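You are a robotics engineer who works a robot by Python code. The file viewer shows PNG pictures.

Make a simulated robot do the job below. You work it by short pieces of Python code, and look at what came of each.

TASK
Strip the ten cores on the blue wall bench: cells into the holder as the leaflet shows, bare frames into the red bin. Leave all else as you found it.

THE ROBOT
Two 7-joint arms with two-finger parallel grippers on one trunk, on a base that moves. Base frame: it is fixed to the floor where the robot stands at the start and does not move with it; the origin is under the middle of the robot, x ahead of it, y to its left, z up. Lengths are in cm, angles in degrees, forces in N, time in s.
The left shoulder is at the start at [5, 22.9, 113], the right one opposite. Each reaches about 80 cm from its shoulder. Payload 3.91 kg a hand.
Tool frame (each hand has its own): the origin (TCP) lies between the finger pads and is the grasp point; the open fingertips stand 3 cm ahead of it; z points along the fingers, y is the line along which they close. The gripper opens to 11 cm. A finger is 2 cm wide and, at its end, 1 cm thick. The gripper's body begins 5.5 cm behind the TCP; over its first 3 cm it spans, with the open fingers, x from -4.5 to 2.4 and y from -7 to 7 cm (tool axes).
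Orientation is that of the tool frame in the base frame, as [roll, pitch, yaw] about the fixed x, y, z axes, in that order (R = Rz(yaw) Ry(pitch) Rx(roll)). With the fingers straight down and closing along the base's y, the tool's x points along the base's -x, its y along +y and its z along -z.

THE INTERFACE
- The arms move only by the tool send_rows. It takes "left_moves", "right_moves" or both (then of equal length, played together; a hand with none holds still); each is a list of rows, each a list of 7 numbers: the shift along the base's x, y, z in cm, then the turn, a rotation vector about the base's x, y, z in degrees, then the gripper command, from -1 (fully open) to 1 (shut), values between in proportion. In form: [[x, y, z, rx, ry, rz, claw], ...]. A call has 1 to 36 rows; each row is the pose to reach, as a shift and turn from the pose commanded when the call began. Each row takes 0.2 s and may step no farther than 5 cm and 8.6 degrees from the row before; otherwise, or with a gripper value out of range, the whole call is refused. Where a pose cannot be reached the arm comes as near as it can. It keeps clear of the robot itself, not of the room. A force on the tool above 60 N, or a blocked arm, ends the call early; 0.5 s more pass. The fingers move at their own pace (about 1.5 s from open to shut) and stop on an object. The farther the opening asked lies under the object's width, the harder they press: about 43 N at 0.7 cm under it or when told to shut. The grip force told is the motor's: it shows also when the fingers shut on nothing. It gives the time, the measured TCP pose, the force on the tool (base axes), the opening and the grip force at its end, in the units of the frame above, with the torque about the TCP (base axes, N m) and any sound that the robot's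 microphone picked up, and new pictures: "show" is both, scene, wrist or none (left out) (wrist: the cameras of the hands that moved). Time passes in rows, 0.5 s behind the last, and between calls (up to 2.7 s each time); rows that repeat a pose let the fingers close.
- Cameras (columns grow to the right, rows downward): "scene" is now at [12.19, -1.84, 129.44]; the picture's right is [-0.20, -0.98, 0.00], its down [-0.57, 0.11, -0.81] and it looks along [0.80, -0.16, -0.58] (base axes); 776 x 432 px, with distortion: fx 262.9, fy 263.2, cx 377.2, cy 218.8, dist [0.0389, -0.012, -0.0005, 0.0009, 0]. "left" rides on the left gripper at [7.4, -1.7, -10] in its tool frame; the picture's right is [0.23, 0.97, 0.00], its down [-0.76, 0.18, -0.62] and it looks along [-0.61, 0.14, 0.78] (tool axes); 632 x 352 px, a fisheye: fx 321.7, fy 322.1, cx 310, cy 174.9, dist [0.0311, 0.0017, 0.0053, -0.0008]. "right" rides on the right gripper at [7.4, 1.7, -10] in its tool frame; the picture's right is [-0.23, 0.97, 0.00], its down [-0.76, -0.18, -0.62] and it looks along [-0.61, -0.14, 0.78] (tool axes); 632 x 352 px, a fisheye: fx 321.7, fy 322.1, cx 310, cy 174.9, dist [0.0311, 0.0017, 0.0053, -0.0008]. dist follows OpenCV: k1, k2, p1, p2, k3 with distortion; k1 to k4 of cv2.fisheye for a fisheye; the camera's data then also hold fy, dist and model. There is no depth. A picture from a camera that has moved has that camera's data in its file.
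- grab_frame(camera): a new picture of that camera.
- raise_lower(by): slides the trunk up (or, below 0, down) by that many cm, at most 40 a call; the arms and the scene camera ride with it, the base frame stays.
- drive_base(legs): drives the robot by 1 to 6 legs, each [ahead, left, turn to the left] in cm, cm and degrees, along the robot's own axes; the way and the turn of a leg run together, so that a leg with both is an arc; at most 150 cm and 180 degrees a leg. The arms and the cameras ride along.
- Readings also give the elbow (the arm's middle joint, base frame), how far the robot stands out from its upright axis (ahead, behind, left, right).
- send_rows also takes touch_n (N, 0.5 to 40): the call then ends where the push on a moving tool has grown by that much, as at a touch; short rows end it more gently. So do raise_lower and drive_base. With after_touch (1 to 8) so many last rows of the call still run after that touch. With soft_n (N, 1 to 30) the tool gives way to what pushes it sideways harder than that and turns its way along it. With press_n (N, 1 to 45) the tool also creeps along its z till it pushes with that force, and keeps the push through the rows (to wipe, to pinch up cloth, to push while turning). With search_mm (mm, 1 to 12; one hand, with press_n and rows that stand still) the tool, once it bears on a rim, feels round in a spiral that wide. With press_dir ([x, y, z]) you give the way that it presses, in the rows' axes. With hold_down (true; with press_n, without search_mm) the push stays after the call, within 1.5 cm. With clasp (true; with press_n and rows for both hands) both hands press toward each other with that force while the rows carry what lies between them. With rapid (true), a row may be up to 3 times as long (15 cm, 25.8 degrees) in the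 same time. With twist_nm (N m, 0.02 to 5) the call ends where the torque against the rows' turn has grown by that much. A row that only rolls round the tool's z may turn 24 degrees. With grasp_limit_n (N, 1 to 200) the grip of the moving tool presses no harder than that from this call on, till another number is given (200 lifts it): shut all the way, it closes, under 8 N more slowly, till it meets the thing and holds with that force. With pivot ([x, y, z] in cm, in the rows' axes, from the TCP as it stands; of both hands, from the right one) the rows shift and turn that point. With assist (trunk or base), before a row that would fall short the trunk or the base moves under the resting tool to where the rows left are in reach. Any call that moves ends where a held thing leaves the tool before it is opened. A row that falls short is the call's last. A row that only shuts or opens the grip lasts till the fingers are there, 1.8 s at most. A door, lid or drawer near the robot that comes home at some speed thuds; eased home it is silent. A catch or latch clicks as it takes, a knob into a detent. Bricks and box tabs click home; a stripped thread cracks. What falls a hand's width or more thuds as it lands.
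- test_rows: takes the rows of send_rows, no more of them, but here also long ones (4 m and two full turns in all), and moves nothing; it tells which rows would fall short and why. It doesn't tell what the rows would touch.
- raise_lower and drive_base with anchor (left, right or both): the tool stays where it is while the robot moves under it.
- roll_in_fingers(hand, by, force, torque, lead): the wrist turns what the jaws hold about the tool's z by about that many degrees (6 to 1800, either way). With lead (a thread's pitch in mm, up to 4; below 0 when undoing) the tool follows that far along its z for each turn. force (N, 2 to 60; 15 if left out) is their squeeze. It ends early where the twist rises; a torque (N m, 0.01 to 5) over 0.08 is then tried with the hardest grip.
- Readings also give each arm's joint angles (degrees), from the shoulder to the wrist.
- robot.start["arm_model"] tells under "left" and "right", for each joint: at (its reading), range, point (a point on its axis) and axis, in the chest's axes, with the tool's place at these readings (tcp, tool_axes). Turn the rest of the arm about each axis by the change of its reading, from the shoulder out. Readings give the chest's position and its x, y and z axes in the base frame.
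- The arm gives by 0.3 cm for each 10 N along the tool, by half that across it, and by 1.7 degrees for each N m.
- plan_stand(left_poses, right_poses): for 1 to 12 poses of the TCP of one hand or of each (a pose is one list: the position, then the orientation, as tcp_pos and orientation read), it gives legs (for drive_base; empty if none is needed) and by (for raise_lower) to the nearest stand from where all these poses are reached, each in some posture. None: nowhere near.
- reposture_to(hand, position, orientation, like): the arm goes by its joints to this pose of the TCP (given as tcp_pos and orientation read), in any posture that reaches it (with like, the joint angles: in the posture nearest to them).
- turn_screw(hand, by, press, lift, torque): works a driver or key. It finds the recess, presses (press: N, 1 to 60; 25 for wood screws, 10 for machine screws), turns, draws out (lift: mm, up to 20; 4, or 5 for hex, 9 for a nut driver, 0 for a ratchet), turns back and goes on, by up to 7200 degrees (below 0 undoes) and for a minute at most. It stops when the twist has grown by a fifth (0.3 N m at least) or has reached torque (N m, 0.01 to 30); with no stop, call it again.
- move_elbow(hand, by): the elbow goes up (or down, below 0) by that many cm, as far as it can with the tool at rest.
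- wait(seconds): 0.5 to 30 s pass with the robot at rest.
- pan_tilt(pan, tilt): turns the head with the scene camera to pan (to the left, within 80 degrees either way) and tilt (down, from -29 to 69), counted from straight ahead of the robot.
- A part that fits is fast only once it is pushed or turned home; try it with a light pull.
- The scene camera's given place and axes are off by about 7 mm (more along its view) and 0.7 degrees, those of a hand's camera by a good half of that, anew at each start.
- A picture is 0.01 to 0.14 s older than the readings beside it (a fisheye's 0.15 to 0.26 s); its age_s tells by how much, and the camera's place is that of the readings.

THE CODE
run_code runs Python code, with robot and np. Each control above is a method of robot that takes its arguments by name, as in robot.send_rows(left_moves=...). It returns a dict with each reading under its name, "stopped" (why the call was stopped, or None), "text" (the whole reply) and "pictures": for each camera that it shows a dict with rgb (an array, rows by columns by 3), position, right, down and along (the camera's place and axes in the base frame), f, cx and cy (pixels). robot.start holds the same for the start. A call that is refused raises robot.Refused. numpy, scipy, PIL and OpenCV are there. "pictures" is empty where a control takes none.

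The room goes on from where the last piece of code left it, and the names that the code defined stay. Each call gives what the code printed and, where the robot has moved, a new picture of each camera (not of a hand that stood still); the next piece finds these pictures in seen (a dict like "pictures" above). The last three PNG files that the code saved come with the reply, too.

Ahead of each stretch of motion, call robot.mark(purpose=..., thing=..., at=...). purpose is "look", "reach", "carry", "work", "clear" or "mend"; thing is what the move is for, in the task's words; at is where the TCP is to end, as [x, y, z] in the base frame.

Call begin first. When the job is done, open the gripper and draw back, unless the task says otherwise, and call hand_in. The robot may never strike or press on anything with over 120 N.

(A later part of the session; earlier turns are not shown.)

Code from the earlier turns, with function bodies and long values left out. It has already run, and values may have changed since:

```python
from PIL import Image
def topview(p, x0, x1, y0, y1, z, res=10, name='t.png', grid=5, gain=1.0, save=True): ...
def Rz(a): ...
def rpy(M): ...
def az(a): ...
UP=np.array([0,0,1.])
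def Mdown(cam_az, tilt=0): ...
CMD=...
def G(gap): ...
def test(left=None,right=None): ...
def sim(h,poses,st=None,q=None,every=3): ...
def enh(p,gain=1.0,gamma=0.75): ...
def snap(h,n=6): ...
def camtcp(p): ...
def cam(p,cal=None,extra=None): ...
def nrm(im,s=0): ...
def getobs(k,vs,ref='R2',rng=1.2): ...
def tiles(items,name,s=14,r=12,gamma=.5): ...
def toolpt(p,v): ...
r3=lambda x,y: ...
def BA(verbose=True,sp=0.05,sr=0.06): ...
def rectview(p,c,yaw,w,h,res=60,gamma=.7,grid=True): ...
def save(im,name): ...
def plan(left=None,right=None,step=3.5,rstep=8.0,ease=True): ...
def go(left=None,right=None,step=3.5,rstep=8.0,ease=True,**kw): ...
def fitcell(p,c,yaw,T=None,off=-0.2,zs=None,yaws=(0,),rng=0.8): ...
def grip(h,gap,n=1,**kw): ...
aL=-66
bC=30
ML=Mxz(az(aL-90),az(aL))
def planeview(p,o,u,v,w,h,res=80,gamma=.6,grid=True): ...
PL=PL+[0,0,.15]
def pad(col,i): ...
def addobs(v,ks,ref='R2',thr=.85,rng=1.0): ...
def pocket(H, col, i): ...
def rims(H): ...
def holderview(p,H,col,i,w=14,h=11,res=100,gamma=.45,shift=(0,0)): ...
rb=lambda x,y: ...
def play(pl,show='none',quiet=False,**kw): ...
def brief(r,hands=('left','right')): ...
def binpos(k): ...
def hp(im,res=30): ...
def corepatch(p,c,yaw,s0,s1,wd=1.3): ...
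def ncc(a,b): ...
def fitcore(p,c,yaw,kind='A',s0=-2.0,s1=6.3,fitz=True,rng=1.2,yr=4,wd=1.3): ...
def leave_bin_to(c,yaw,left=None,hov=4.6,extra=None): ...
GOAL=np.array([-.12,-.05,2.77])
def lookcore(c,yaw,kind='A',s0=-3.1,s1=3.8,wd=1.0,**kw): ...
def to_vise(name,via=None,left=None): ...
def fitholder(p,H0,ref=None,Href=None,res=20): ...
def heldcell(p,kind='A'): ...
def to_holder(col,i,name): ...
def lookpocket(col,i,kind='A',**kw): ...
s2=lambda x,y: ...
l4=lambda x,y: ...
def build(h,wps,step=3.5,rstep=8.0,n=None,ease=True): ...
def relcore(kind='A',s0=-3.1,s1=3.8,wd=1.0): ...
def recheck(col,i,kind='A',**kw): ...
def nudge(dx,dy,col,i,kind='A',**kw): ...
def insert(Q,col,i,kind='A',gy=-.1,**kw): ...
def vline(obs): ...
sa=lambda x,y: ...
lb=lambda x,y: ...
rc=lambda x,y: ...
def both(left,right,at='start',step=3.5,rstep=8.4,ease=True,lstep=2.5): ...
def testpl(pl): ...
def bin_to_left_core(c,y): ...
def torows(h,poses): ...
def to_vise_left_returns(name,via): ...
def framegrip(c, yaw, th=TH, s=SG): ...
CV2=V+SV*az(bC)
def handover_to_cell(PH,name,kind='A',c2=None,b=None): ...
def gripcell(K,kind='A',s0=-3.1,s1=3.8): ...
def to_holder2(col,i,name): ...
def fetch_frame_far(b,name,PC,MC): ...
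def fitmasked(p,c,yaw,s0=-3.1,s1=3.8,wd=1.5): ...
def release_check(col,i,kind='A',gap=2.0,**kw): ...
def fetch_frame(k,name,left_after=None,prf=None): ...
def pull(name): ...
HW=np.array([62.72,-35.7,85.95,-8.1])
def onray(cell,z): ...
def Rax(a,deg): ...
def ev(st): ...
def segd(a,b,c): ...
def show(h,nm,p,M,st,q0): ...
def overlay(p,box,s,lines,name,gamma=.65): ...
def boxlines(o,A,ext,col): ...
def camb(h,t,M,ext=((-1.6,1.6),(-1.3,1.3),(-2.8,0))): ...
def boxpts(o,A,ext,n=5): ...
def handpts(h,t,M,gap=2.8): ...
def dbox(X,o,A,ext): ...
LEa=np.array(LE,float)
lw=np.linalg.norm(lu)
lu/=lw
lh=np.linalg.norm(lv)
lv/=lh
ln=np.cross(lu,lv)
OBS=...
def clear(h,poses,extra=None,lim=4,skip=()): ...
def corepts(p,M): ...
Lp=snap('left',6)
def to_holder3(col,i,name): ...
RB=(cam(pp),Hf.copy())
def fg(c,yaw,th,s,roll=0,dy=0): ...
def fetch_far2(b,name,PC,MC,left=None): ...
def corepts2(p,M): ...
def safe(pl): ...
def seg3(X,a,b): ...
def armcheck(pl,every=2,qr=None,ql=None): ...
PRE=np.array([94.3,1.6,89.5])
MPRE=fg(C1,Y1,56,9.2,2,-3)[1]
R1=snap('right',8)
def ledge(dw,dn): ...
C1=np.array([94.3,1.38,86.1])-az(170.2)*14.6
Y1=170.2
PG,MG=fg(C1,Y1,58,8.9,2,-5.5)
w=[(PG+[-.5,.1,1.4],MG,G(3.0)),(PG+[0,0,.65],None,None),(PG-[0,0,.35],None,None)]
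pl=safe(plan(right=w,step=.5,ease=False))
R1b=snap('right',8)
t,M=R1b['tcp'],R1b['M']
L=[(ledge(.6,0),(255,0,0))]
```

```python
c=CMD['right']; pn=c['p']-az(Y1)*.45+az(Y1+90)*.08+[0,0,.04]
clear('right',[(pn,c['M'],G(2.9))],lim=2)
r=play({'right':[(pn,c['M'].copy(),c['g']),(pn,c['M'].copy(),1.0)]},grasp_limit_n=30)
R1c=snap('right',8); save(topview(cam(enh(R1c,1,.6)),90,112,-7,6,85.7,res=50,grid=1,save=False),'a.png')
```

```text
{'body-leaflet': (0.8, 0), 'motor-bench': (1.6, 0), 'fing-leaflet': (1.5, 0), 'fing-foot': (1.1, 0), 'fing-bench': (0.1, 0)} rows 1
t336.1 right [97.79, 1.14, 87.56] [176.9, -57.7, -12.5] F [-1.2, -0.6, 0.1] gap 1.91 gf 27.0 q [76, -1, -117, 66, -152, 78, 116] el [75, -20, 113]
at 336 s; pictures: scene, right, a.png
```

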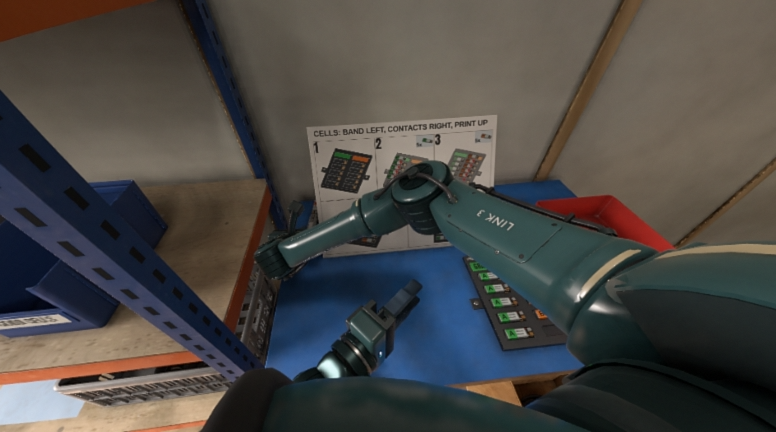

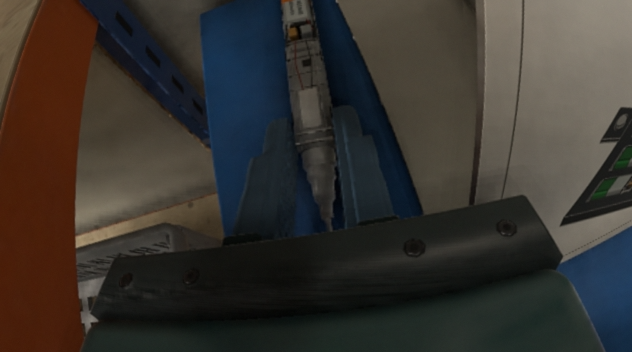

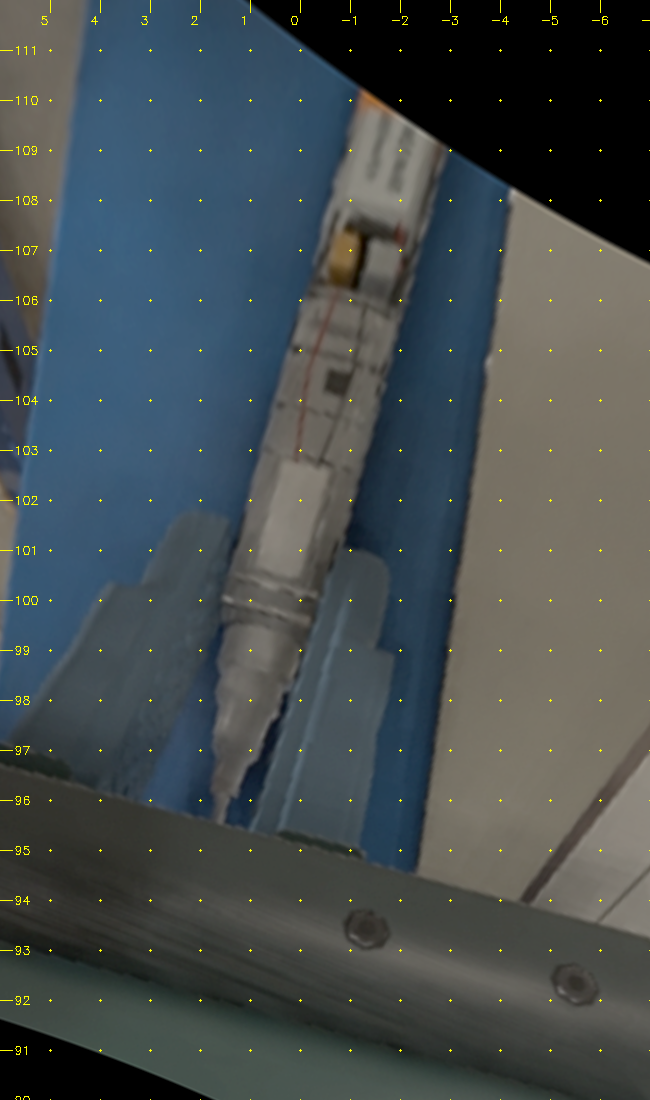

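```python
t,M=R1c['tcp'],R1c['M']; YC=164.7; Cm=np.array([99.7,.58,85.65])-az(YC)*9.15
AC=np.array([az(YC),az(YC+90),UP]).T            # core axes (toward tip, side, up)
CT=M.T@(Cm-t); AT=M.T@AC
# the pads square the frame: its side axis is the tool's y
yy=np.array([0,np.sign(AT[1,1]),0.]); xx=AT[:,0]-yy*(AT[:,0]@yy); xx/=np.linalg.norm(xx); print(CT,AT); S47=CT+AT[:,0]*4.7; AT=np.array([xx,yy,np.cross(xx,yy)]).T; S47[1]=0; CT=S47-xx*4.7; print(CT,AT)
def corepts1(p,M): return boxpts(p+M@CT,(M@AT).T,((-2.6,10.2),(-1,1),(-.7,.7)),9)
PIT=55; Rp=Rax(az(bC+90),PIT); Vl=PL+az(aL)*1.4-[0,0,.05]
AW=Rp@np.array([az(bC+180),az(bC+270),UP]).T; MH=AW@AT.T; PH=Vl-MH@S47; print(PH,rpy(MH),AW[:,0])
PLp=Vl+Rp@(PL-Vl); MLp=Rp@ML; PLpre=PLp-MLp[:,2]*4.3
p=CMD['right']['p'].copy()
w=[(p+[-1,.3,1.1],None,None),(PRE+[0,.3,.3],MPRE,None),([89.3,2.3,94],Mdown(-3,-46),None),([84.3,0,98.3],Mdown(9,-35),None),([79,-6.5,101.5],Mdown(23,-18),None),(PH,MH,None)]
pr=build('right',w,2.8,7.,None,True); pl_=build('left',[(PLpre,MLp,None)],2.5,8.4,None,True); c=CMD['left']; print(len(pr),len(pl_))
n=len(pr)+2; pr=pr+[pr[-1]]*2; pl_=[(c['p'].copy(),c['M'].copy(),c['g'])]*(n-len(pl_))+pl_
PP={'left':pl_,'right':pr}; testpl(PP); clear('right',pr,corepts1,lim=3.5); clear('left',pl_,lim=4); qr,ql=armcheck(PP); print(ql)
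print([round(float(np.min(np.linalg.norm(corepts1(a[0],a[1])[::3,None]-np.vstack(list(handpts('left',b_[0],b_[1],3.4).values()))[None],axis=2))),1) for a,b_ in zip(pr,pl_)])
test(left=[(PLpre,MLp,None),(PLp,None,None)])
```

```text
[ 4.33  0.02 10.44] [[-0.53 -0.03  0.85]
 [-0.    1.    0.03]
 [-0.85  0.01 -0.53]]
[ 4.33  0.   10.44] [[-0.53  0.    0.85]
 [ 0.    1.    0.  ]
 [-0.85  0.   -0.53]]
[ 74.79 -18.26 102.97] [180.    -2.74  38.  ] [-0.45 -0.35  0.82]
18 11
every row is in reach
{'body-leaflet': (2.1, 0), 'body-deck': (3.3, 0), 'motor-leaflet': (3.0, 0), 'motor-foot': (3.5, 0), 'motor-bench': (2.6, 0), 'fing-leaflet': (1.6, 2), 'fing-foot': (1.9, 0), 'fing-bench': (1.1, 0), 'core-foot': (1.9, 0), 'core-wall': (2.9, 0), 'core-bench': (1.0, 0), 'core-leaflet': (1.7, 7)} rows 20
{} rows 20
0 [97.  1. 89.] [  77    0 -116   69 -152   81  116] e0.0 0.0 el [ 76 -20 113] arm-Lhand 6.4 hands 11.8 fore-fore 12.2 leaf 11.2 post 6.3
2 [92.  2. 91.] [  82    5 -114   86 -148   84  115] e0.0 0.0 el [ 77 -23 116] arm-Lhand 6.7 hands 9.2 fore-fore 10.4 leaf 15.7 post 5.3
4 [88.  2. 95.] [  87   12 -109  101 -140   82  109] e0.0 0.0 el [ 77 -26 119] arm-Lhand 8.0 hands 9.4 fore-fore 10.6 leaf 19.2 post 7.2
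6 [84. -0. 98.] [  92   20 -105  113 -130   79   99] e0.0 0.0 el [ 77 -31 121] arm-Lhand 10.1 hands 8.9 fore-fore 13.3 leaf 20.3 post 10.8
8 [ 81.  -4. 100.] [  96   30 -102  120 -116   77   85] e0.0 0.0 el [ 75 -36 123] arm-Lhand 12.3 hands 7.7 fore-fore 17.0 leaf 21.6 post 15.4
10 [ 78.  -8. 102.] [  98   39 -100  125 -103   77   70] e0.0 0.0 el [ 73 -40 124] arm-Lhand 14.7 hands 5.9 fore-fore 20.6 leaf 23.3 post 19.6
12 [ 76. -14. 102.] [ 100   49 -100  129  -94   79   56] e0.0 0.0 el [ 71 -45 124] arm-Lhand 16.2 hands 2.4 fore-fore 23.8 leaf 24.6 post 24.1
14 [ 75. -18. 103.] [ 101   56 -100  131  -88   83   45] e0.0 0.0 el [ 68 -48 124] arm-Lhand 18.2 hands 1.5 fore-fore 26.5 leaf 24.4 post 27.4
16 [ 75. -18. 103.] [ 101   57 -100  131  -88   84   43] e0.0 0.0 el [ 68 -48 124] arm-Lhand 18.8 hands 2.8 fore-fore 27.1 leaf 24.4 post 27.9
18 [ 75. -18. 103.] [ 101   57 -100  131  -88   84   43] e0.0 0.0 el [ 68 -48 124] arm-Lhand 18.9 hands 3.0 fore-fore 27.1 leaf 24.4 post 27.9
19 [ 75. -18. 103.] [ 101   57 -100  131  -88   84   43] e0.0 0.0 el [ 68 -48 124] arm-Lhand 18.9 hands 3.0 fore-fore 27.1 leaf 24.4 post 27.9
[   6.24   14.35  -55.99  109.73 -129.4     7.55  -71.69]
[29.6, 27.3, 25.1, 23.0, 20.8, 18.4, 16.1, 13.6, 11.3, 8.3, 6.1, 4.3, 1.8, 0.6, 1.4, 1.8, 1.9, 1.9, 1.9, 1.9]
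every row is in reach
at 336 s; pictures: scene
```

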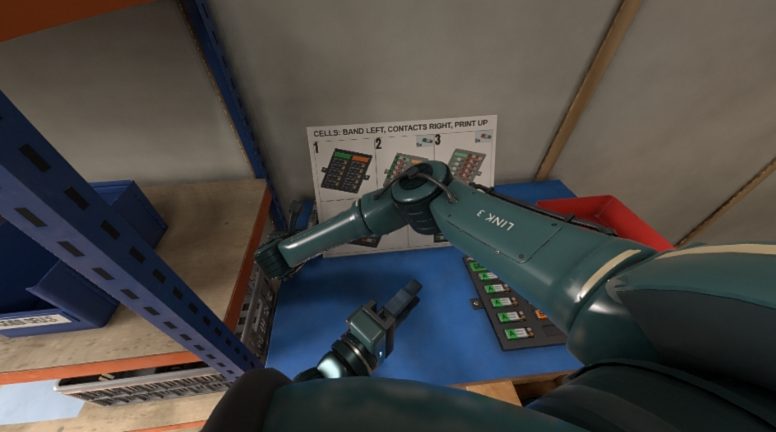

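```python
w=[(p+[-1,.3,1.1],None,None),(PRE+[0,.3,.3],MPRE,None),([89.3,2.4,94],Mdown(-3,-46),None),([83.8,.8,98.3],Mdown(11,-35),None),([79,-6,101.5],Mdown(24,-18),None),(PH,MH,None)]
pr=build('right',w,2.8,7.,None,True); pl_=build('left',[(PLpre,MLp,None)],2.5,8.4,None,True); c=CMD['left']
k0=len(pr)-5; pl_=[(c['p'].copy(),c['M'].copy(),c['g'])]*k0+pl_; pr=pr+[pr[-1]]*(len(pl_)-len(pr))
PP=safe({'left':pl_,'right':pr}); clear('right',pr,corepts1,lim=3)
dc=[round(float(np.min(np.linalg.norm(np.vstack([corepts1(a[0],a[1])[::3]]+[v[::2] for v in handpts('right',a[0],a[1],1.9).values()])[:,None]-np.vstack(list(handpts('left',b_[0],b_[1],3.4).values()))[None],axis=2))),1) for a,b_ in zip(pr,pl_)]; print(dc)
dl=min(dbox(corepts1(a[0],a[1]),*OBS['leaflet']).min() for a in pr); print(dl)
assert min(dc)>1.4 and dl>1.8
robot.mark(purpose='carry',thing='tenth core, to the left hand',at=PH.tolist())
r=play(PP)
Lh=snap('left',6); t,M=camtcp(Lh); Vq=t+M@[0,0,4.3]+Rp@az(aL)*1.4
L=[]
for s in(-4.7,-1.3,-1,1,5): L.append(([Vq+AW[:,0]*s+az(bC+90)+AW[:,2]*z for z in(-.7,.7)],(255,255,0) if abs(s)!=1 else (255,0,255)))
for z in(-.7,.7): L.append(([Vq+AW[:,0]*s+az(bC+90)+AW[:,2]*z for s in np.linspace(-7,5,12)],(0,255,0)))
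overlay(Lh,(180,0,460,250),5,L,'a.png');
```

```text
{'body-leaflet': (2.0, 0), 'motor-leaflet': (3.0, 0), 'motor-bench': (2.6, 0), 'fing-leaflet': (1.6, 2), 'fing-foot': (1.9, 0), 'fing-bench': (1.0, 0), 'core-foot': (1.9, 0), 'core-wall': (2.8, 0), 'core-bench': (0.9, 0), 'core-leaflet': (2.1, 8)} rows 25
[11.8, 9.9, 8.8, 9.1, 9.6, 9.2, 9.0, 8.4, 7.6, 7.3, 6.5, 5.9, 6.3, 4.6, 2.6, 1.7, 1.7, 1.4, 1.6, 1.8, 1.9, 1.9, 1.9, 1.9, 1.9]
2.1443932535433645
Traceback (most recent call last):
  File "code126", line 7, in <module>
    assert min(dc)>1.4 and dl>1.8
           ^^^^^^^^^^^^^^^^^^^^^^
AssertionError
at 336 s; pictures: scene
```

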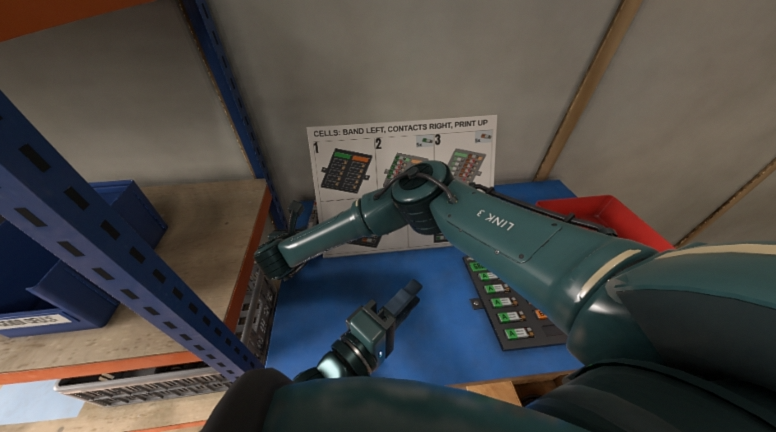

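```python
BK=5.1; PLpre=PLp-MLp[:,2]*BK
pr=build('right',w,2.8,7.,None,True); pl_=build('left',[(PLpre,MLp,None)],2.5,8.4,None,True); c=CMD['left']
k0=len(pr)-5; pl_=[(c['p'].copy(),c['M'].copy(),c['g'])]*k0+pl_; pr=pr+[pr[-1]]*(len(pl_)-len(pr))
PP=safe({'left':pl_,'right':pr})
dc=[round(float(np.min(np.linalg.norm(np.vstack([corepts1(a[0],a[1])[::3]]+[v[::2] for v in handpts('right',a[0],a[1],1.9).values()])[:,None]-np.vstack(list(handpts('left',b_[0],b_[1],3.4).values()))[None],axis=2))),1) for a,b_ in zip(pr,pl_)]; print(dc)
assert min(dc)>1.55
robot.mark(purpose='carry',thing='tenth core, to the left hand',at=PH.tolist())
r=play(PP)
Lh=snap('left',6); t,M=camtcp(Lh); Vq=t+M@[0,0,BK]+Rp@az(aL)*1.4
L=[]
for s in(-4.7,-1.3,-1,1,5): L.append(([Vq+AW[:,0]*s+az(bC+90)+AW[:,2]*z for z in(-.7,.7)],(255,255,0) if abs(s)!=1 else (255,0,255)))
for z in(-.7,.7): L.append(([Vq+AW[:,0]*s+az(bC+90)+AW[:,2]*z for s in np.linspace(-7,5,12)],(0,255,0)))
overlay(Lh,(180,0,460,250),5,L,'a.png');
```

```text
[11.8, 9.9, 8.8, 9.1, 9.6, 9.2, 9.0, 8.4, 7.6, 7.3, 6.5, 5.9, 6.3, 4.6, 2.6, 1.8, 1.8, 1.7, 1.9, 2.4, 2.5, 2.6, 2.6, 2.6, 2.6]
t341.2 left [72.88, -11.52, 96.11] [-81.5, -54.6, -152.7] F [0.4, -0.2, -0.2] gap 3.41 gf 0.1 q [5, 15, -54, 111, -121, 8, -81] el [43, 27, 91]
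t341.2 right [74.79, -18.04, 102.96] [-179.7, -2.8, 37.8] F [0.1, 0.0, 0.2] gap 1.91 gf 27.1 q [101, 57, -101, 131, -88, 83, 44] el [67, -48, 124]
at 341 s; pictures: scene, right, left, a.png
```

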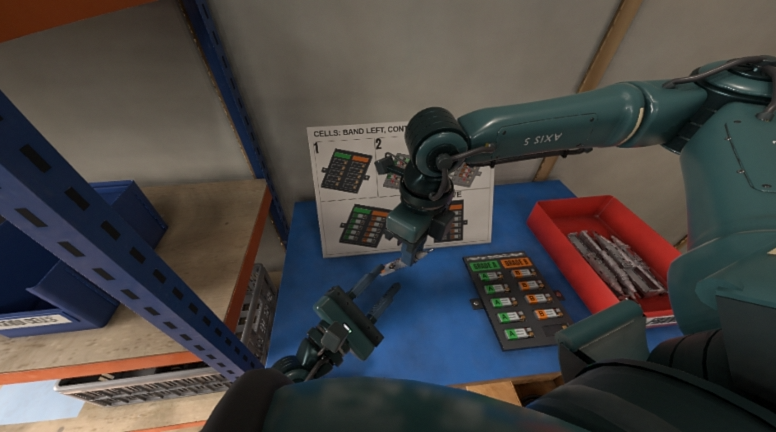

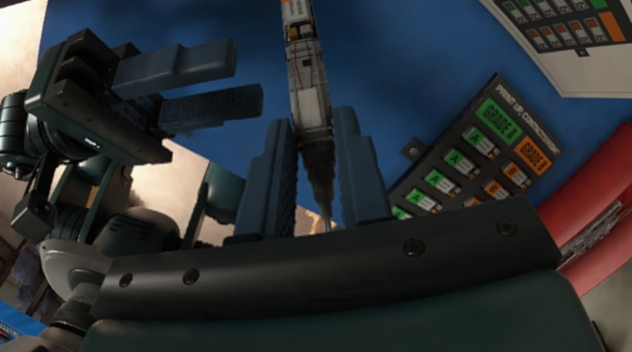

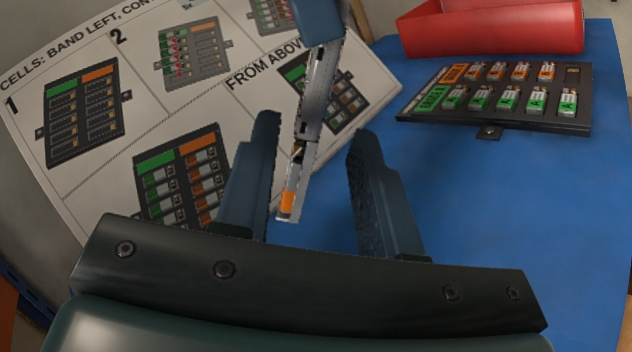

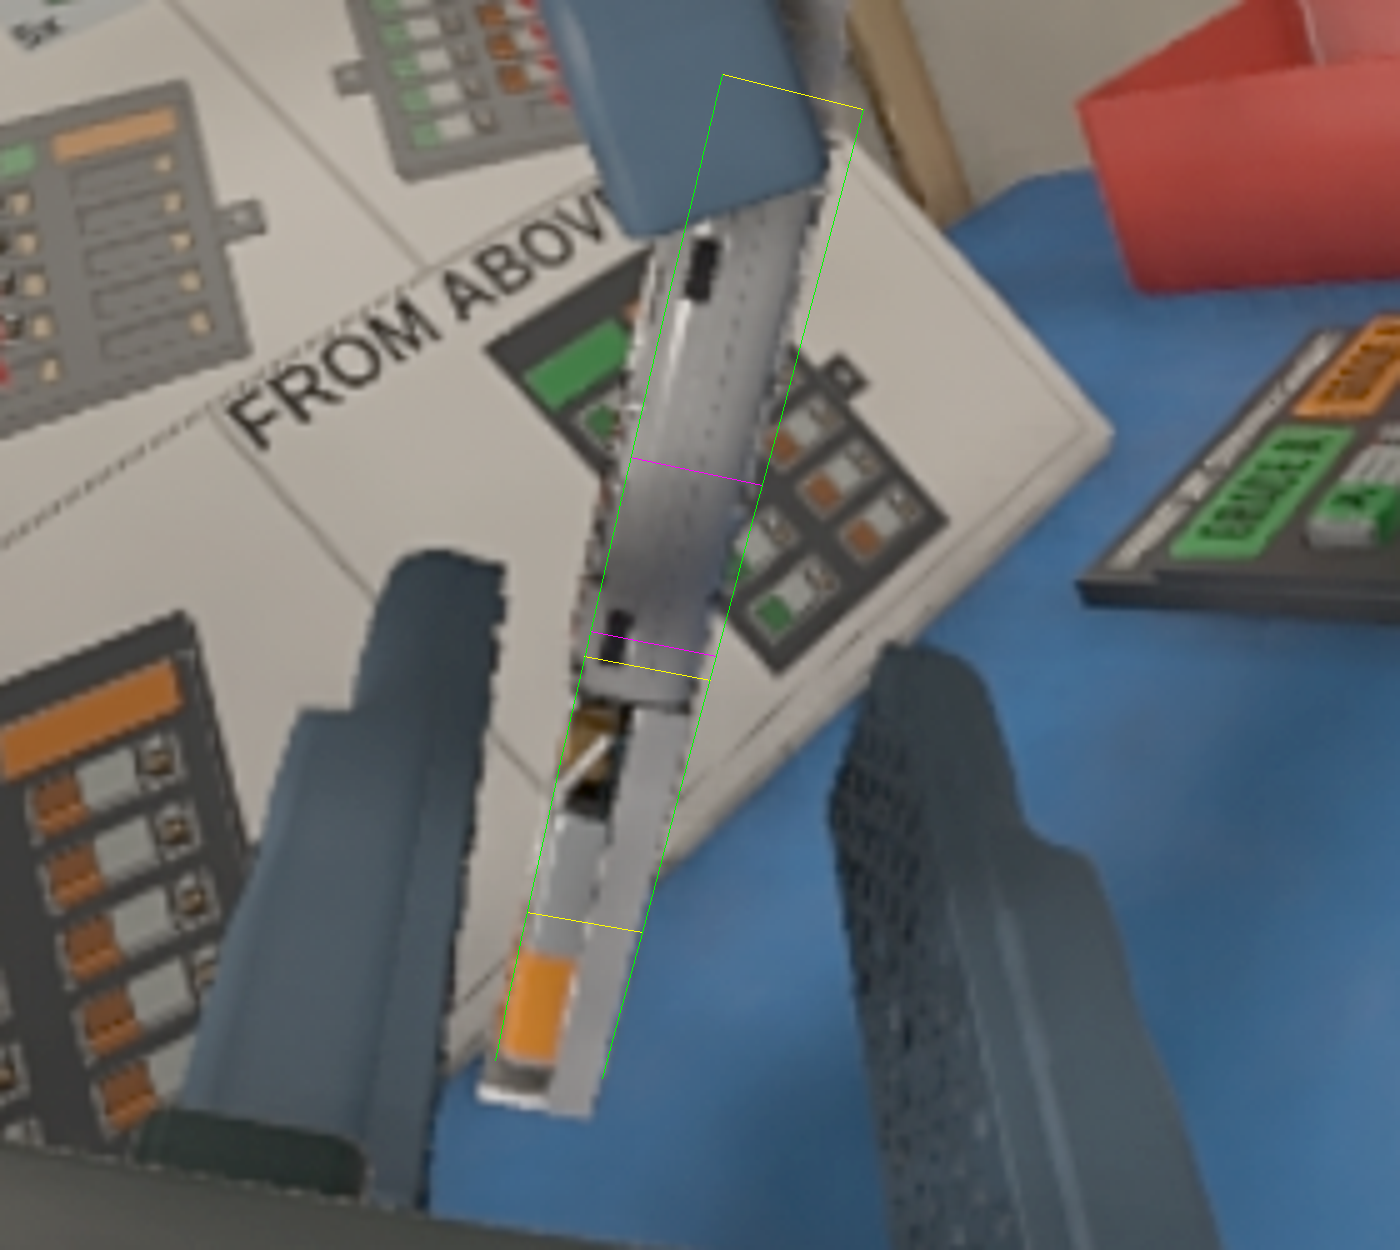

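```python
PLc=PLp-AW[:,0]*.25+AW[:,2]*.1-MLp[:,2]*.1
robot.mark(purpose='reach',thing='frame of the tenth core',at=PLc.tolist())
r=play(safe(plan(left=[(PLc-MLp[:,2]*2.5,None,None),(PLc,None,None)],step=2.2,ease=False)),quiet=True)
r=grip('left',0,1,grasp_limit_n=40); brief(r,['right']); assert 1.25<r['left_finger_gap']<1.55
p=CMD['right']['p'].copy(); g0=CMD['right']['g']; CMD['right']['g']=G(2.9)
pr=build('right',[(p+[0,0,2.3]+az(bC)*.3,None,None),(CV2+[0,0,7.6]-az(bC)*1.2,Mdown(bC),G(2.8)),(CV2+[0,0,4.6],None,None)],1.3,8,None,True); CMD['right']['g']=g0
c=CMD['left']; pl_=build('left',[(PL,ML,None)],2.5,8.4,None,True); pl_=[(c['p'].copy(),c['M'].copy(),c['g'])]+pl_
n=max(len(pr),len(pl_)); pr+=[pr[-1]]*(n-len(pr)); pl_+=[pl_[-1]]*(n-len(pl_)); PP=safe({'left':pl_,'right':pr})
def coreL(p,M):
    A=M@ML.T@np.array([az(bC+180),az(bC+270),UP]).T; o=p+M@ML.T@(Vl-PL); return boxpts(o,A.T,((-7.3,5.5),(-1,1),(-.7,.7)),9)
print([(round(float(np.min(np.linalg.norm(coreL(b_[0],b_[1])[:,None]-handpts('right',a[0],a[1],2.9)['fing'][None],axis=2))),1),round(float(np.min(np.linalg.norm(np.vstack(list(handpts('left',b_[0],b_[1],1.4).values()))[::2,None]-np.vstack(list(handpts('right',a[0],a[1],2.9).values()))[None,::2],axis=2))),1)) for a,b_ in zip(pr,pl_)])
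```

```text
t343.1 left [75.92, -15.6, 96.1] [-81.4, -54.6, -152.6] F [-0.6, -1.4, 0.9] gap 1.42 gf 42.7 q [8, 6, -54, 102, -122, 10, -81] el [45, 22, 90]
t343.1 right [74.81, -18.02, 102.99] [-179.7, -3.0, 37.7] F [1.0, 0.3, 0.8] gap 1.91 gf 26.9 q [102, 57, -101, 131, -88, 83, 44] el [67, -48, 124]
[(0.5, 2.9), (0.6, 3.8), (1.9, 3.9), (3.2, 3.3), (4.2, 3.0), (4.8, 3.1), (5.0, 3.3), (3.8, 2.4), (2.6, 2.2), (1.9, 2.4), (1.6, 2.5), (1.6, 2.5), (1.6, 2.5)]
at 343 s; pictures: scene, left
```

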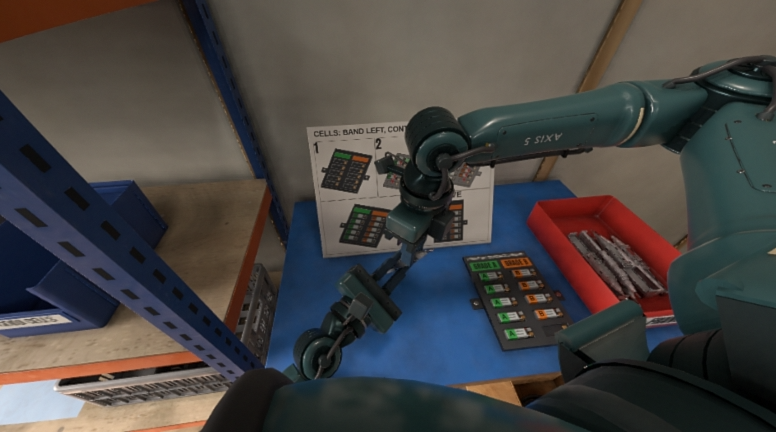

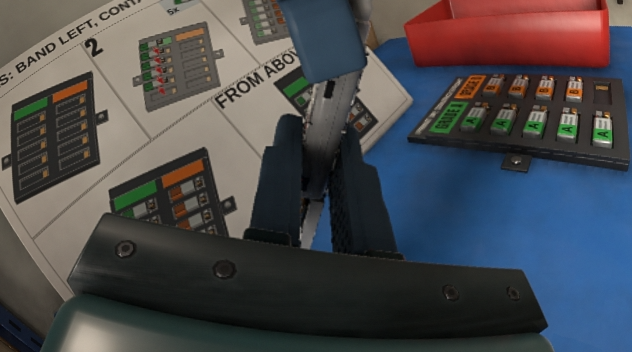

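```python
robot.mark(purpose='reach',thing='tenth cell',at=(CV2+[0,0,2.6]).tolist())
grip('right',2.9,1,quiet=True)
r=play(PP)
K=lookcore(CV2-[0,0,.15],bC-180,'B',s0=-2.2,s1=2.8,wd=1.3)
```

```text
t346.4 left [75.83, -15.71, 96.44] [-90.1, -0.1, -147.9] F [0.1, 0.8, -1.7] gap 1.41 gf 43.0 q [14, 9, -58, 105, -146, 15, -107] el [47, 24, 91]
t346.4 right [80.03, -14.11, 101.69] [-179.6, 0.1, 37.7] F [1.0, 0.0, 0.0] gap 2.89 gf 0.0 q [99, 44, -101, 115, -86, 83, 40] el [72, -43, 124]
core [ 79.75 -14.01  96.55] yaw -142.06 score 0.93 tool [-0.01 -0.24  5.16] dyaw 0.02 cmd [ 80.15 -14.06 101.78]
at 346 s; pictures: scene, right, left, a.png
```

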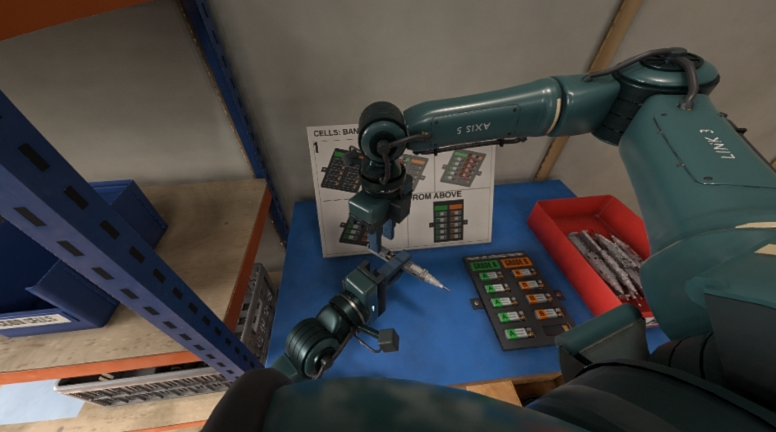

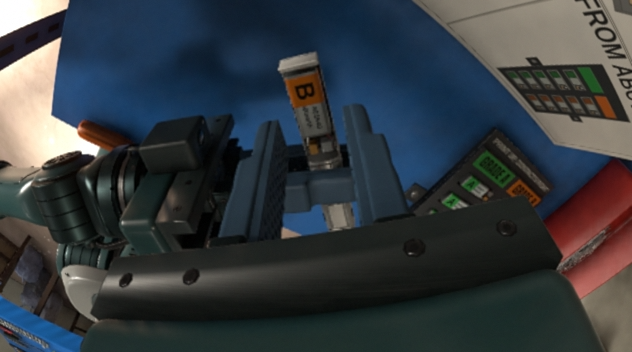

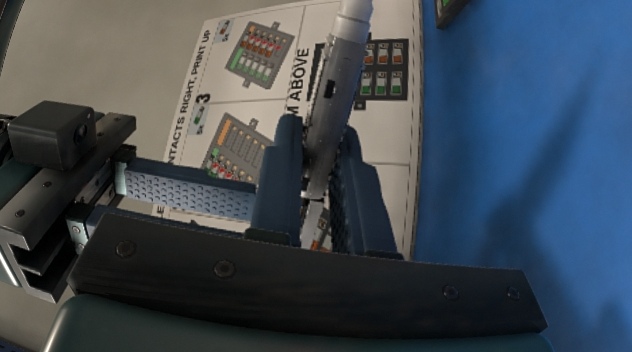

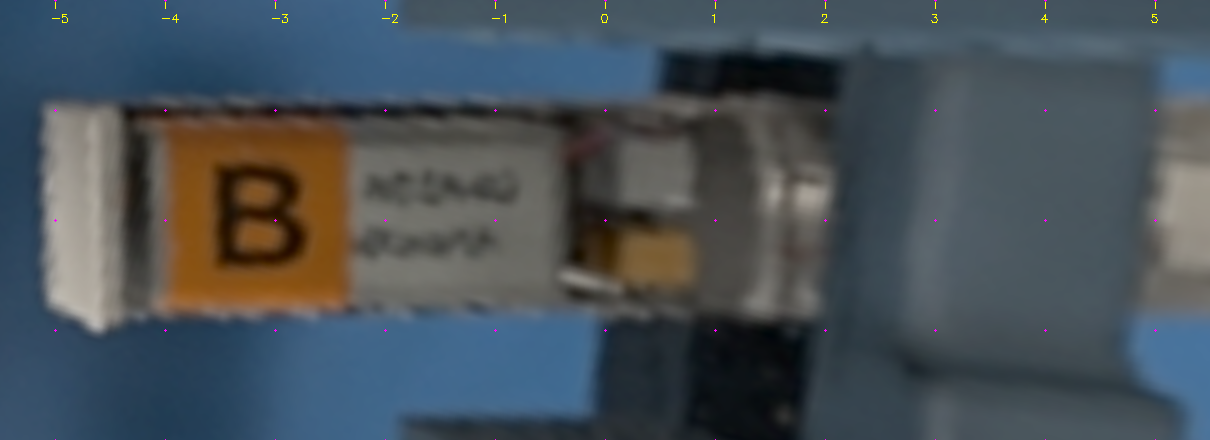

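```python
c=CMD['right']; relK=K['rel'].copy(); cp=np.array([7.4,1.7,-10]); relK=cp+(relK-cp)*(5.02+10)/(relK[2]+10); print(relK)
Mn=Rz(K['dy'])@c['M']; pn=c['p']+c['M']@relK-Mn@(GOAL+[0,0,.2])
go(right=[(pn+[0,0,.8],Mn,None),(pn,None,G(2.45))],step=1.0)
print(relcore('B',-2.2,2.8,1.0),relcore('B',-3.1,2.8,1.0))
Ln=snap('left',6)
save(np.hstack([np.array(Image.fromarray(enh(x)['rgb']).crop((150,130,350,260)).resize((900,585),Image.BICUBIC)) for x in(Lp,Ln)]),'a.png')
```

```text
[ 0.06 -0.22  5.02]
t347.6 right [80.26, -13.68, 99.64] [-179.6, 0.1, 37.8] F [-0.4, 0.3, -0.4] gap 2.49 gf 0.0 q [97, 43, -102, 114, -88, 81, 40] el [72, -42, 123]
(array([-0.3 ,  0.07,  2.93]), np.float64(0.9419099688529968)) (array([-0.25,  0.08,  2.86]), np.float64(0.9104272127151489))
at 348 s; pictures: scene, right, a.png
```

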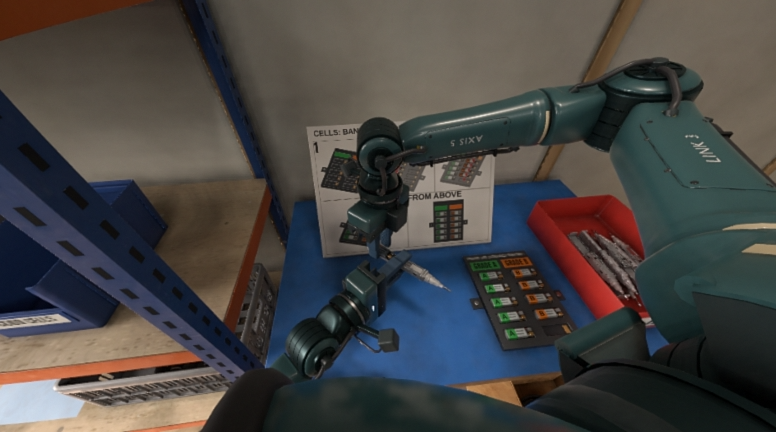

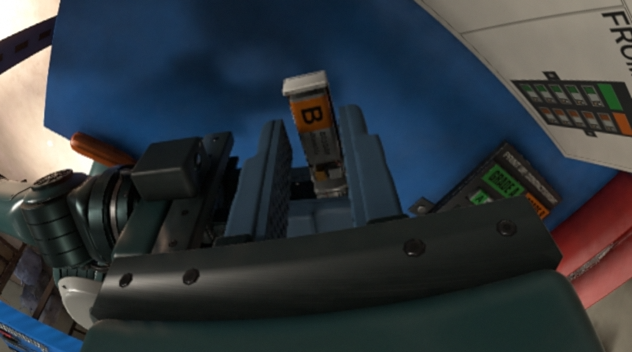

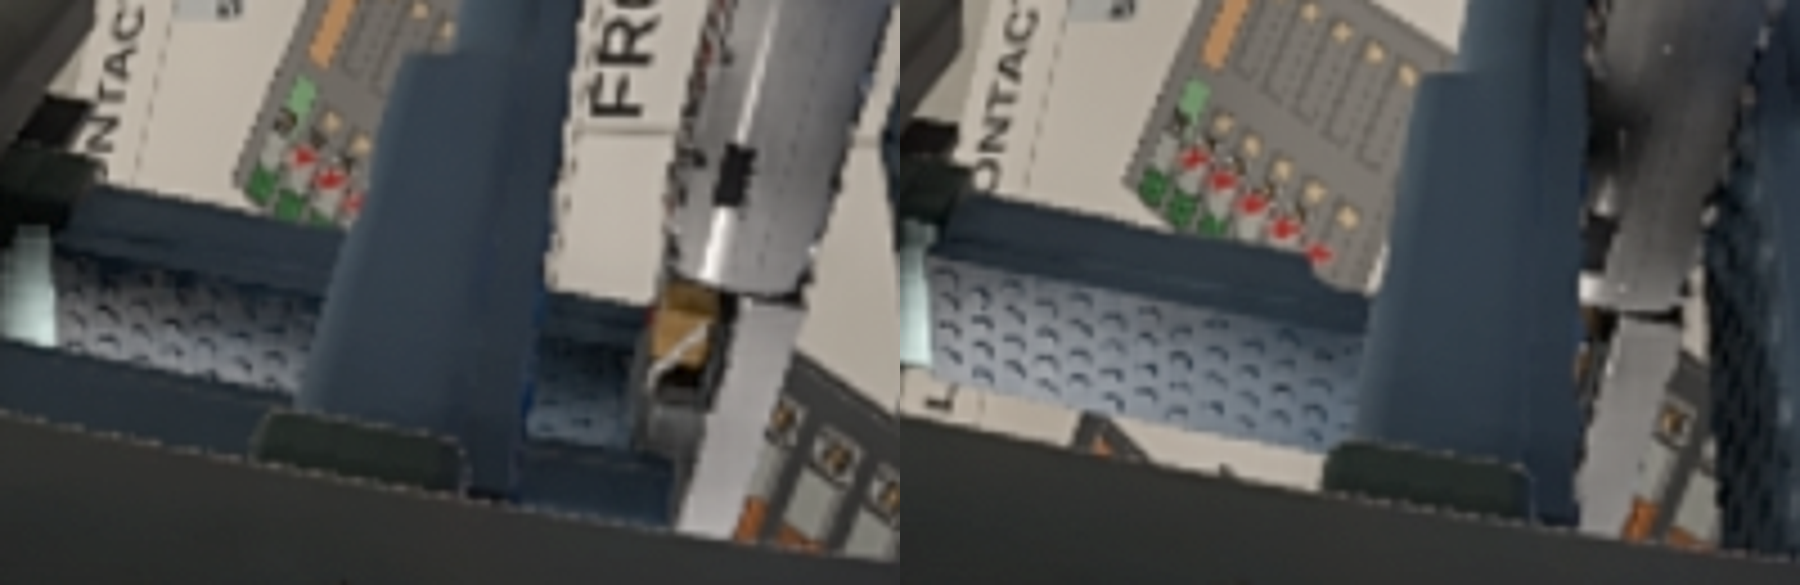

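```python
c=CMD['right']; d=c['M']@(np.array([-.28,.075,2.91])-GOAL-[0,0,.03]); print(d)
r=play({'right':[(c['p']+d,c['M'].copy(),c['g']),(c['p']+d,c['M'].copy(),1.0)]},grasp_limit_n=22)
print('gripped',relcore('B',-2.2,2.8,.8),relcore('B',-3.1,2.8,.8))
```

```text
[-0.05 -0.2  -0.11]
t348.7 right [80.16, -13.9, 99.6] [-179.7, 0.0, 38.0] F [0.1, 0.4, 0.2] gap 1.56 gf 19.9 q [97, 44, -103, 115, -89, 80, 40] el [72, -43, 124]
gripped (array([-0.03, -0.05,  2.73]), np.float64(0.8841651082038879)) (array([ 0.03, -0.04,  2.63]), np.float64(0.8643366694450378))
at 349 s; pictures: scene, right
```

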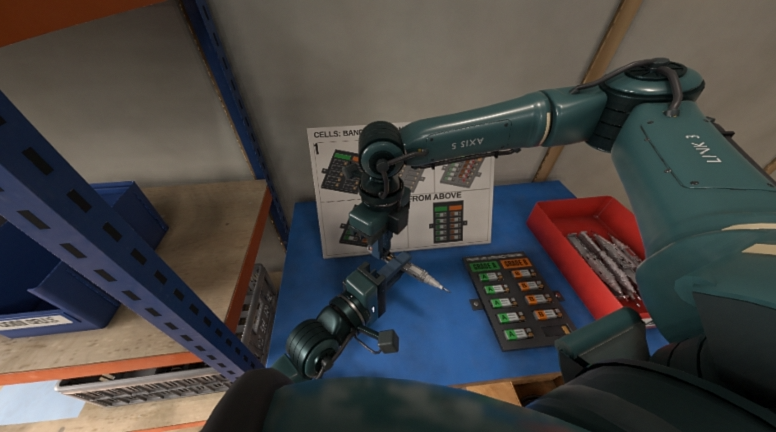

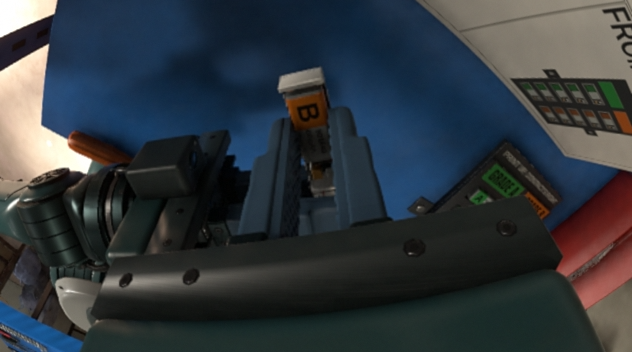

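```python
PC=CMD['right']['p'].copy(); MC=CMD['right']['M'].copy()
ph=pocket(HW,1,0)-az(HW[3]-90)*.28; ph[2]=90.4
wt=[(PC+[0,0,2.5],None,None),(PC+az(-62)*8+[0,0,2.8],Mdown(bC+6),None),(ph+[2.5,3,5],Mdown(HW[3]+90-6),None),(ph+[0,0,1.2],Mdown(HW[3]+90),None),(ph-[.4,0,1.8],None,None)]
pl=safe(plan(right=wt,rstep=8.4)); sim('right',pl['right'],every=4)
robot.mark(purpose='work',thing='tenth cell, pulled out of its frame',at=(PC+[0,0,2.5]).tolist())
r=go(right=[(PC+[0,0,2.5],None,None)],step=.3,ease=False)
assert 'pop' in r['text'] and 1.45<r['right_finger_gap']<1.65
r=to_holder3(1,0,'tenth cell')
Q=lookpocket(1,0,'B',ref=RB[0],Href=RB[1])
```

```text
0 [ 80.15 -13.99 101.24] [  99.   44. -102.  115.  -87.   82.   40.] err 0.00 elbow [ 72.01 -42.63 124.37]
4 [ 80.9  -23.9  101.33] [ 100.   62. -103.  118.  -88.   84.   15.] err 0.00 elbow [ 65.8  -49.69 123.57]
8 [ 71.65 -32.65  98.04] [  98.   88. -108.  136.  -97.   83.   -8.] err 0.00 elbow [ 53.18 -56.03 120.99]
12 [ 63.04 -41.1   93.6 ] [  90.  116. -112.  140. -108.   76.  -45.] err 0.00 elbow [ 38.   -55.77 120.45]
16 [ 61.33 -42.68  88.62] [  87.  117. -122.  136. -116.   66.  -49.] err 0.00 elbow [ 37.63 -55.67 120.79]
17 [ 61.33 -42.68  88.6 ] [  87.  117. -122.  136. -116.   66.  -49.] err 0.00 elbow [ 37.64 -55.67 120.79]
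t351.0 right [79.99, -13.88, 102.12] [-179.7, -0.1, 38.0] F [1.0, 0.3, 0.1] gap 1.56 gf 19.9 q [99, 44, -101, 115, -86, 83, 40] el [72, -42, 125]
  >> heard: pop
every row is in reach
t354.3 right [61.82, -42.54, 90.44] [180.0, 0.3, 81.6] F [0.2, 0.3, -0.4] gap 1.55 gf 20.1 q [90, 118, -119, 138, -113, 71, -50] el [37, -56, 120]
holder [ 62.43 -35.89  86.03  -8.08] score 0.97 pocket in tool [-0.52 -0.13  4.45] dyaw 0.17 cell [-0.15 -0.08  2.97] 0.92 cmd [ 61.75 -42.65  90.41]
at 354 s; pictures: scene, right, a.png
```

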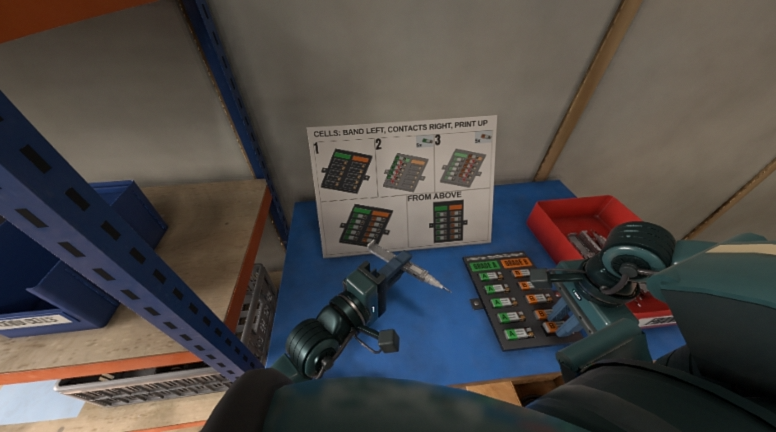

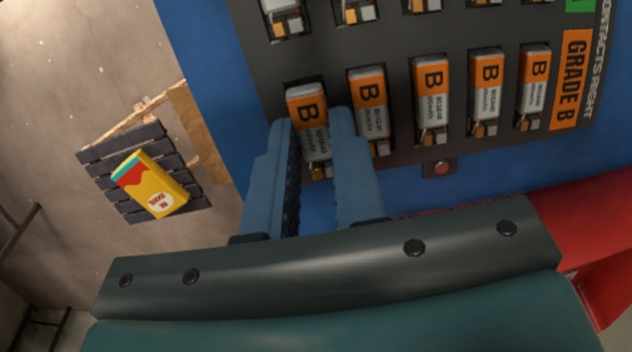

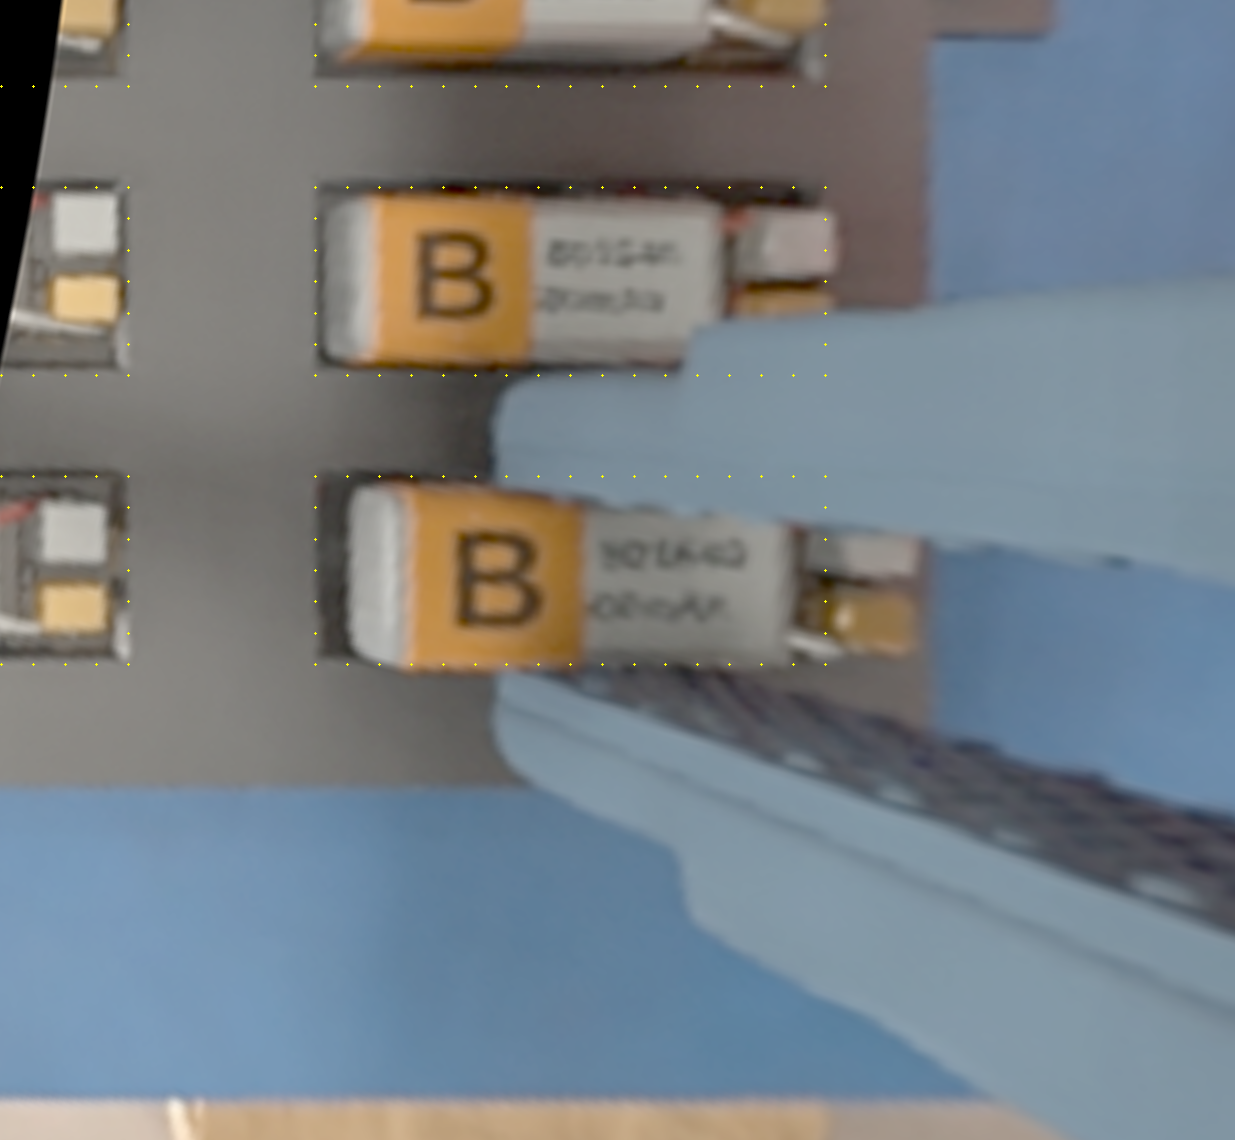

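```python
Q['cell']=onray(Q['cell'],2.8); Q['cell'][0]-=.08
rel=insert(Q,1,0,'B',gy=-.07,ref=RB[0],Href=RB[1])
```

```text
shift [-0.1  -0.23 -1.35] goal [-0.28 -0.07  3.1 ]
STOP: stopped in row 8 (right hand): the force on the tool changed by as much as was asked; the commanded pose now l
t356.4 right [61.61, -42.88, 89.14] [180.0, 0.3, 81.6] F [-0.7, -0.4, 0.6] gap 1.55 gf 19.5 q [89, 117, -121, 136, -114, 68, -50] el [38, -56, 120]
pocket in tool [0.16 0.17 3.41] score 0.50 cell (array([-0.17, -0.09,  3.02]), np.float64(0.9201767444610596))
at 356 s; pictures: scene, right, a.png
```

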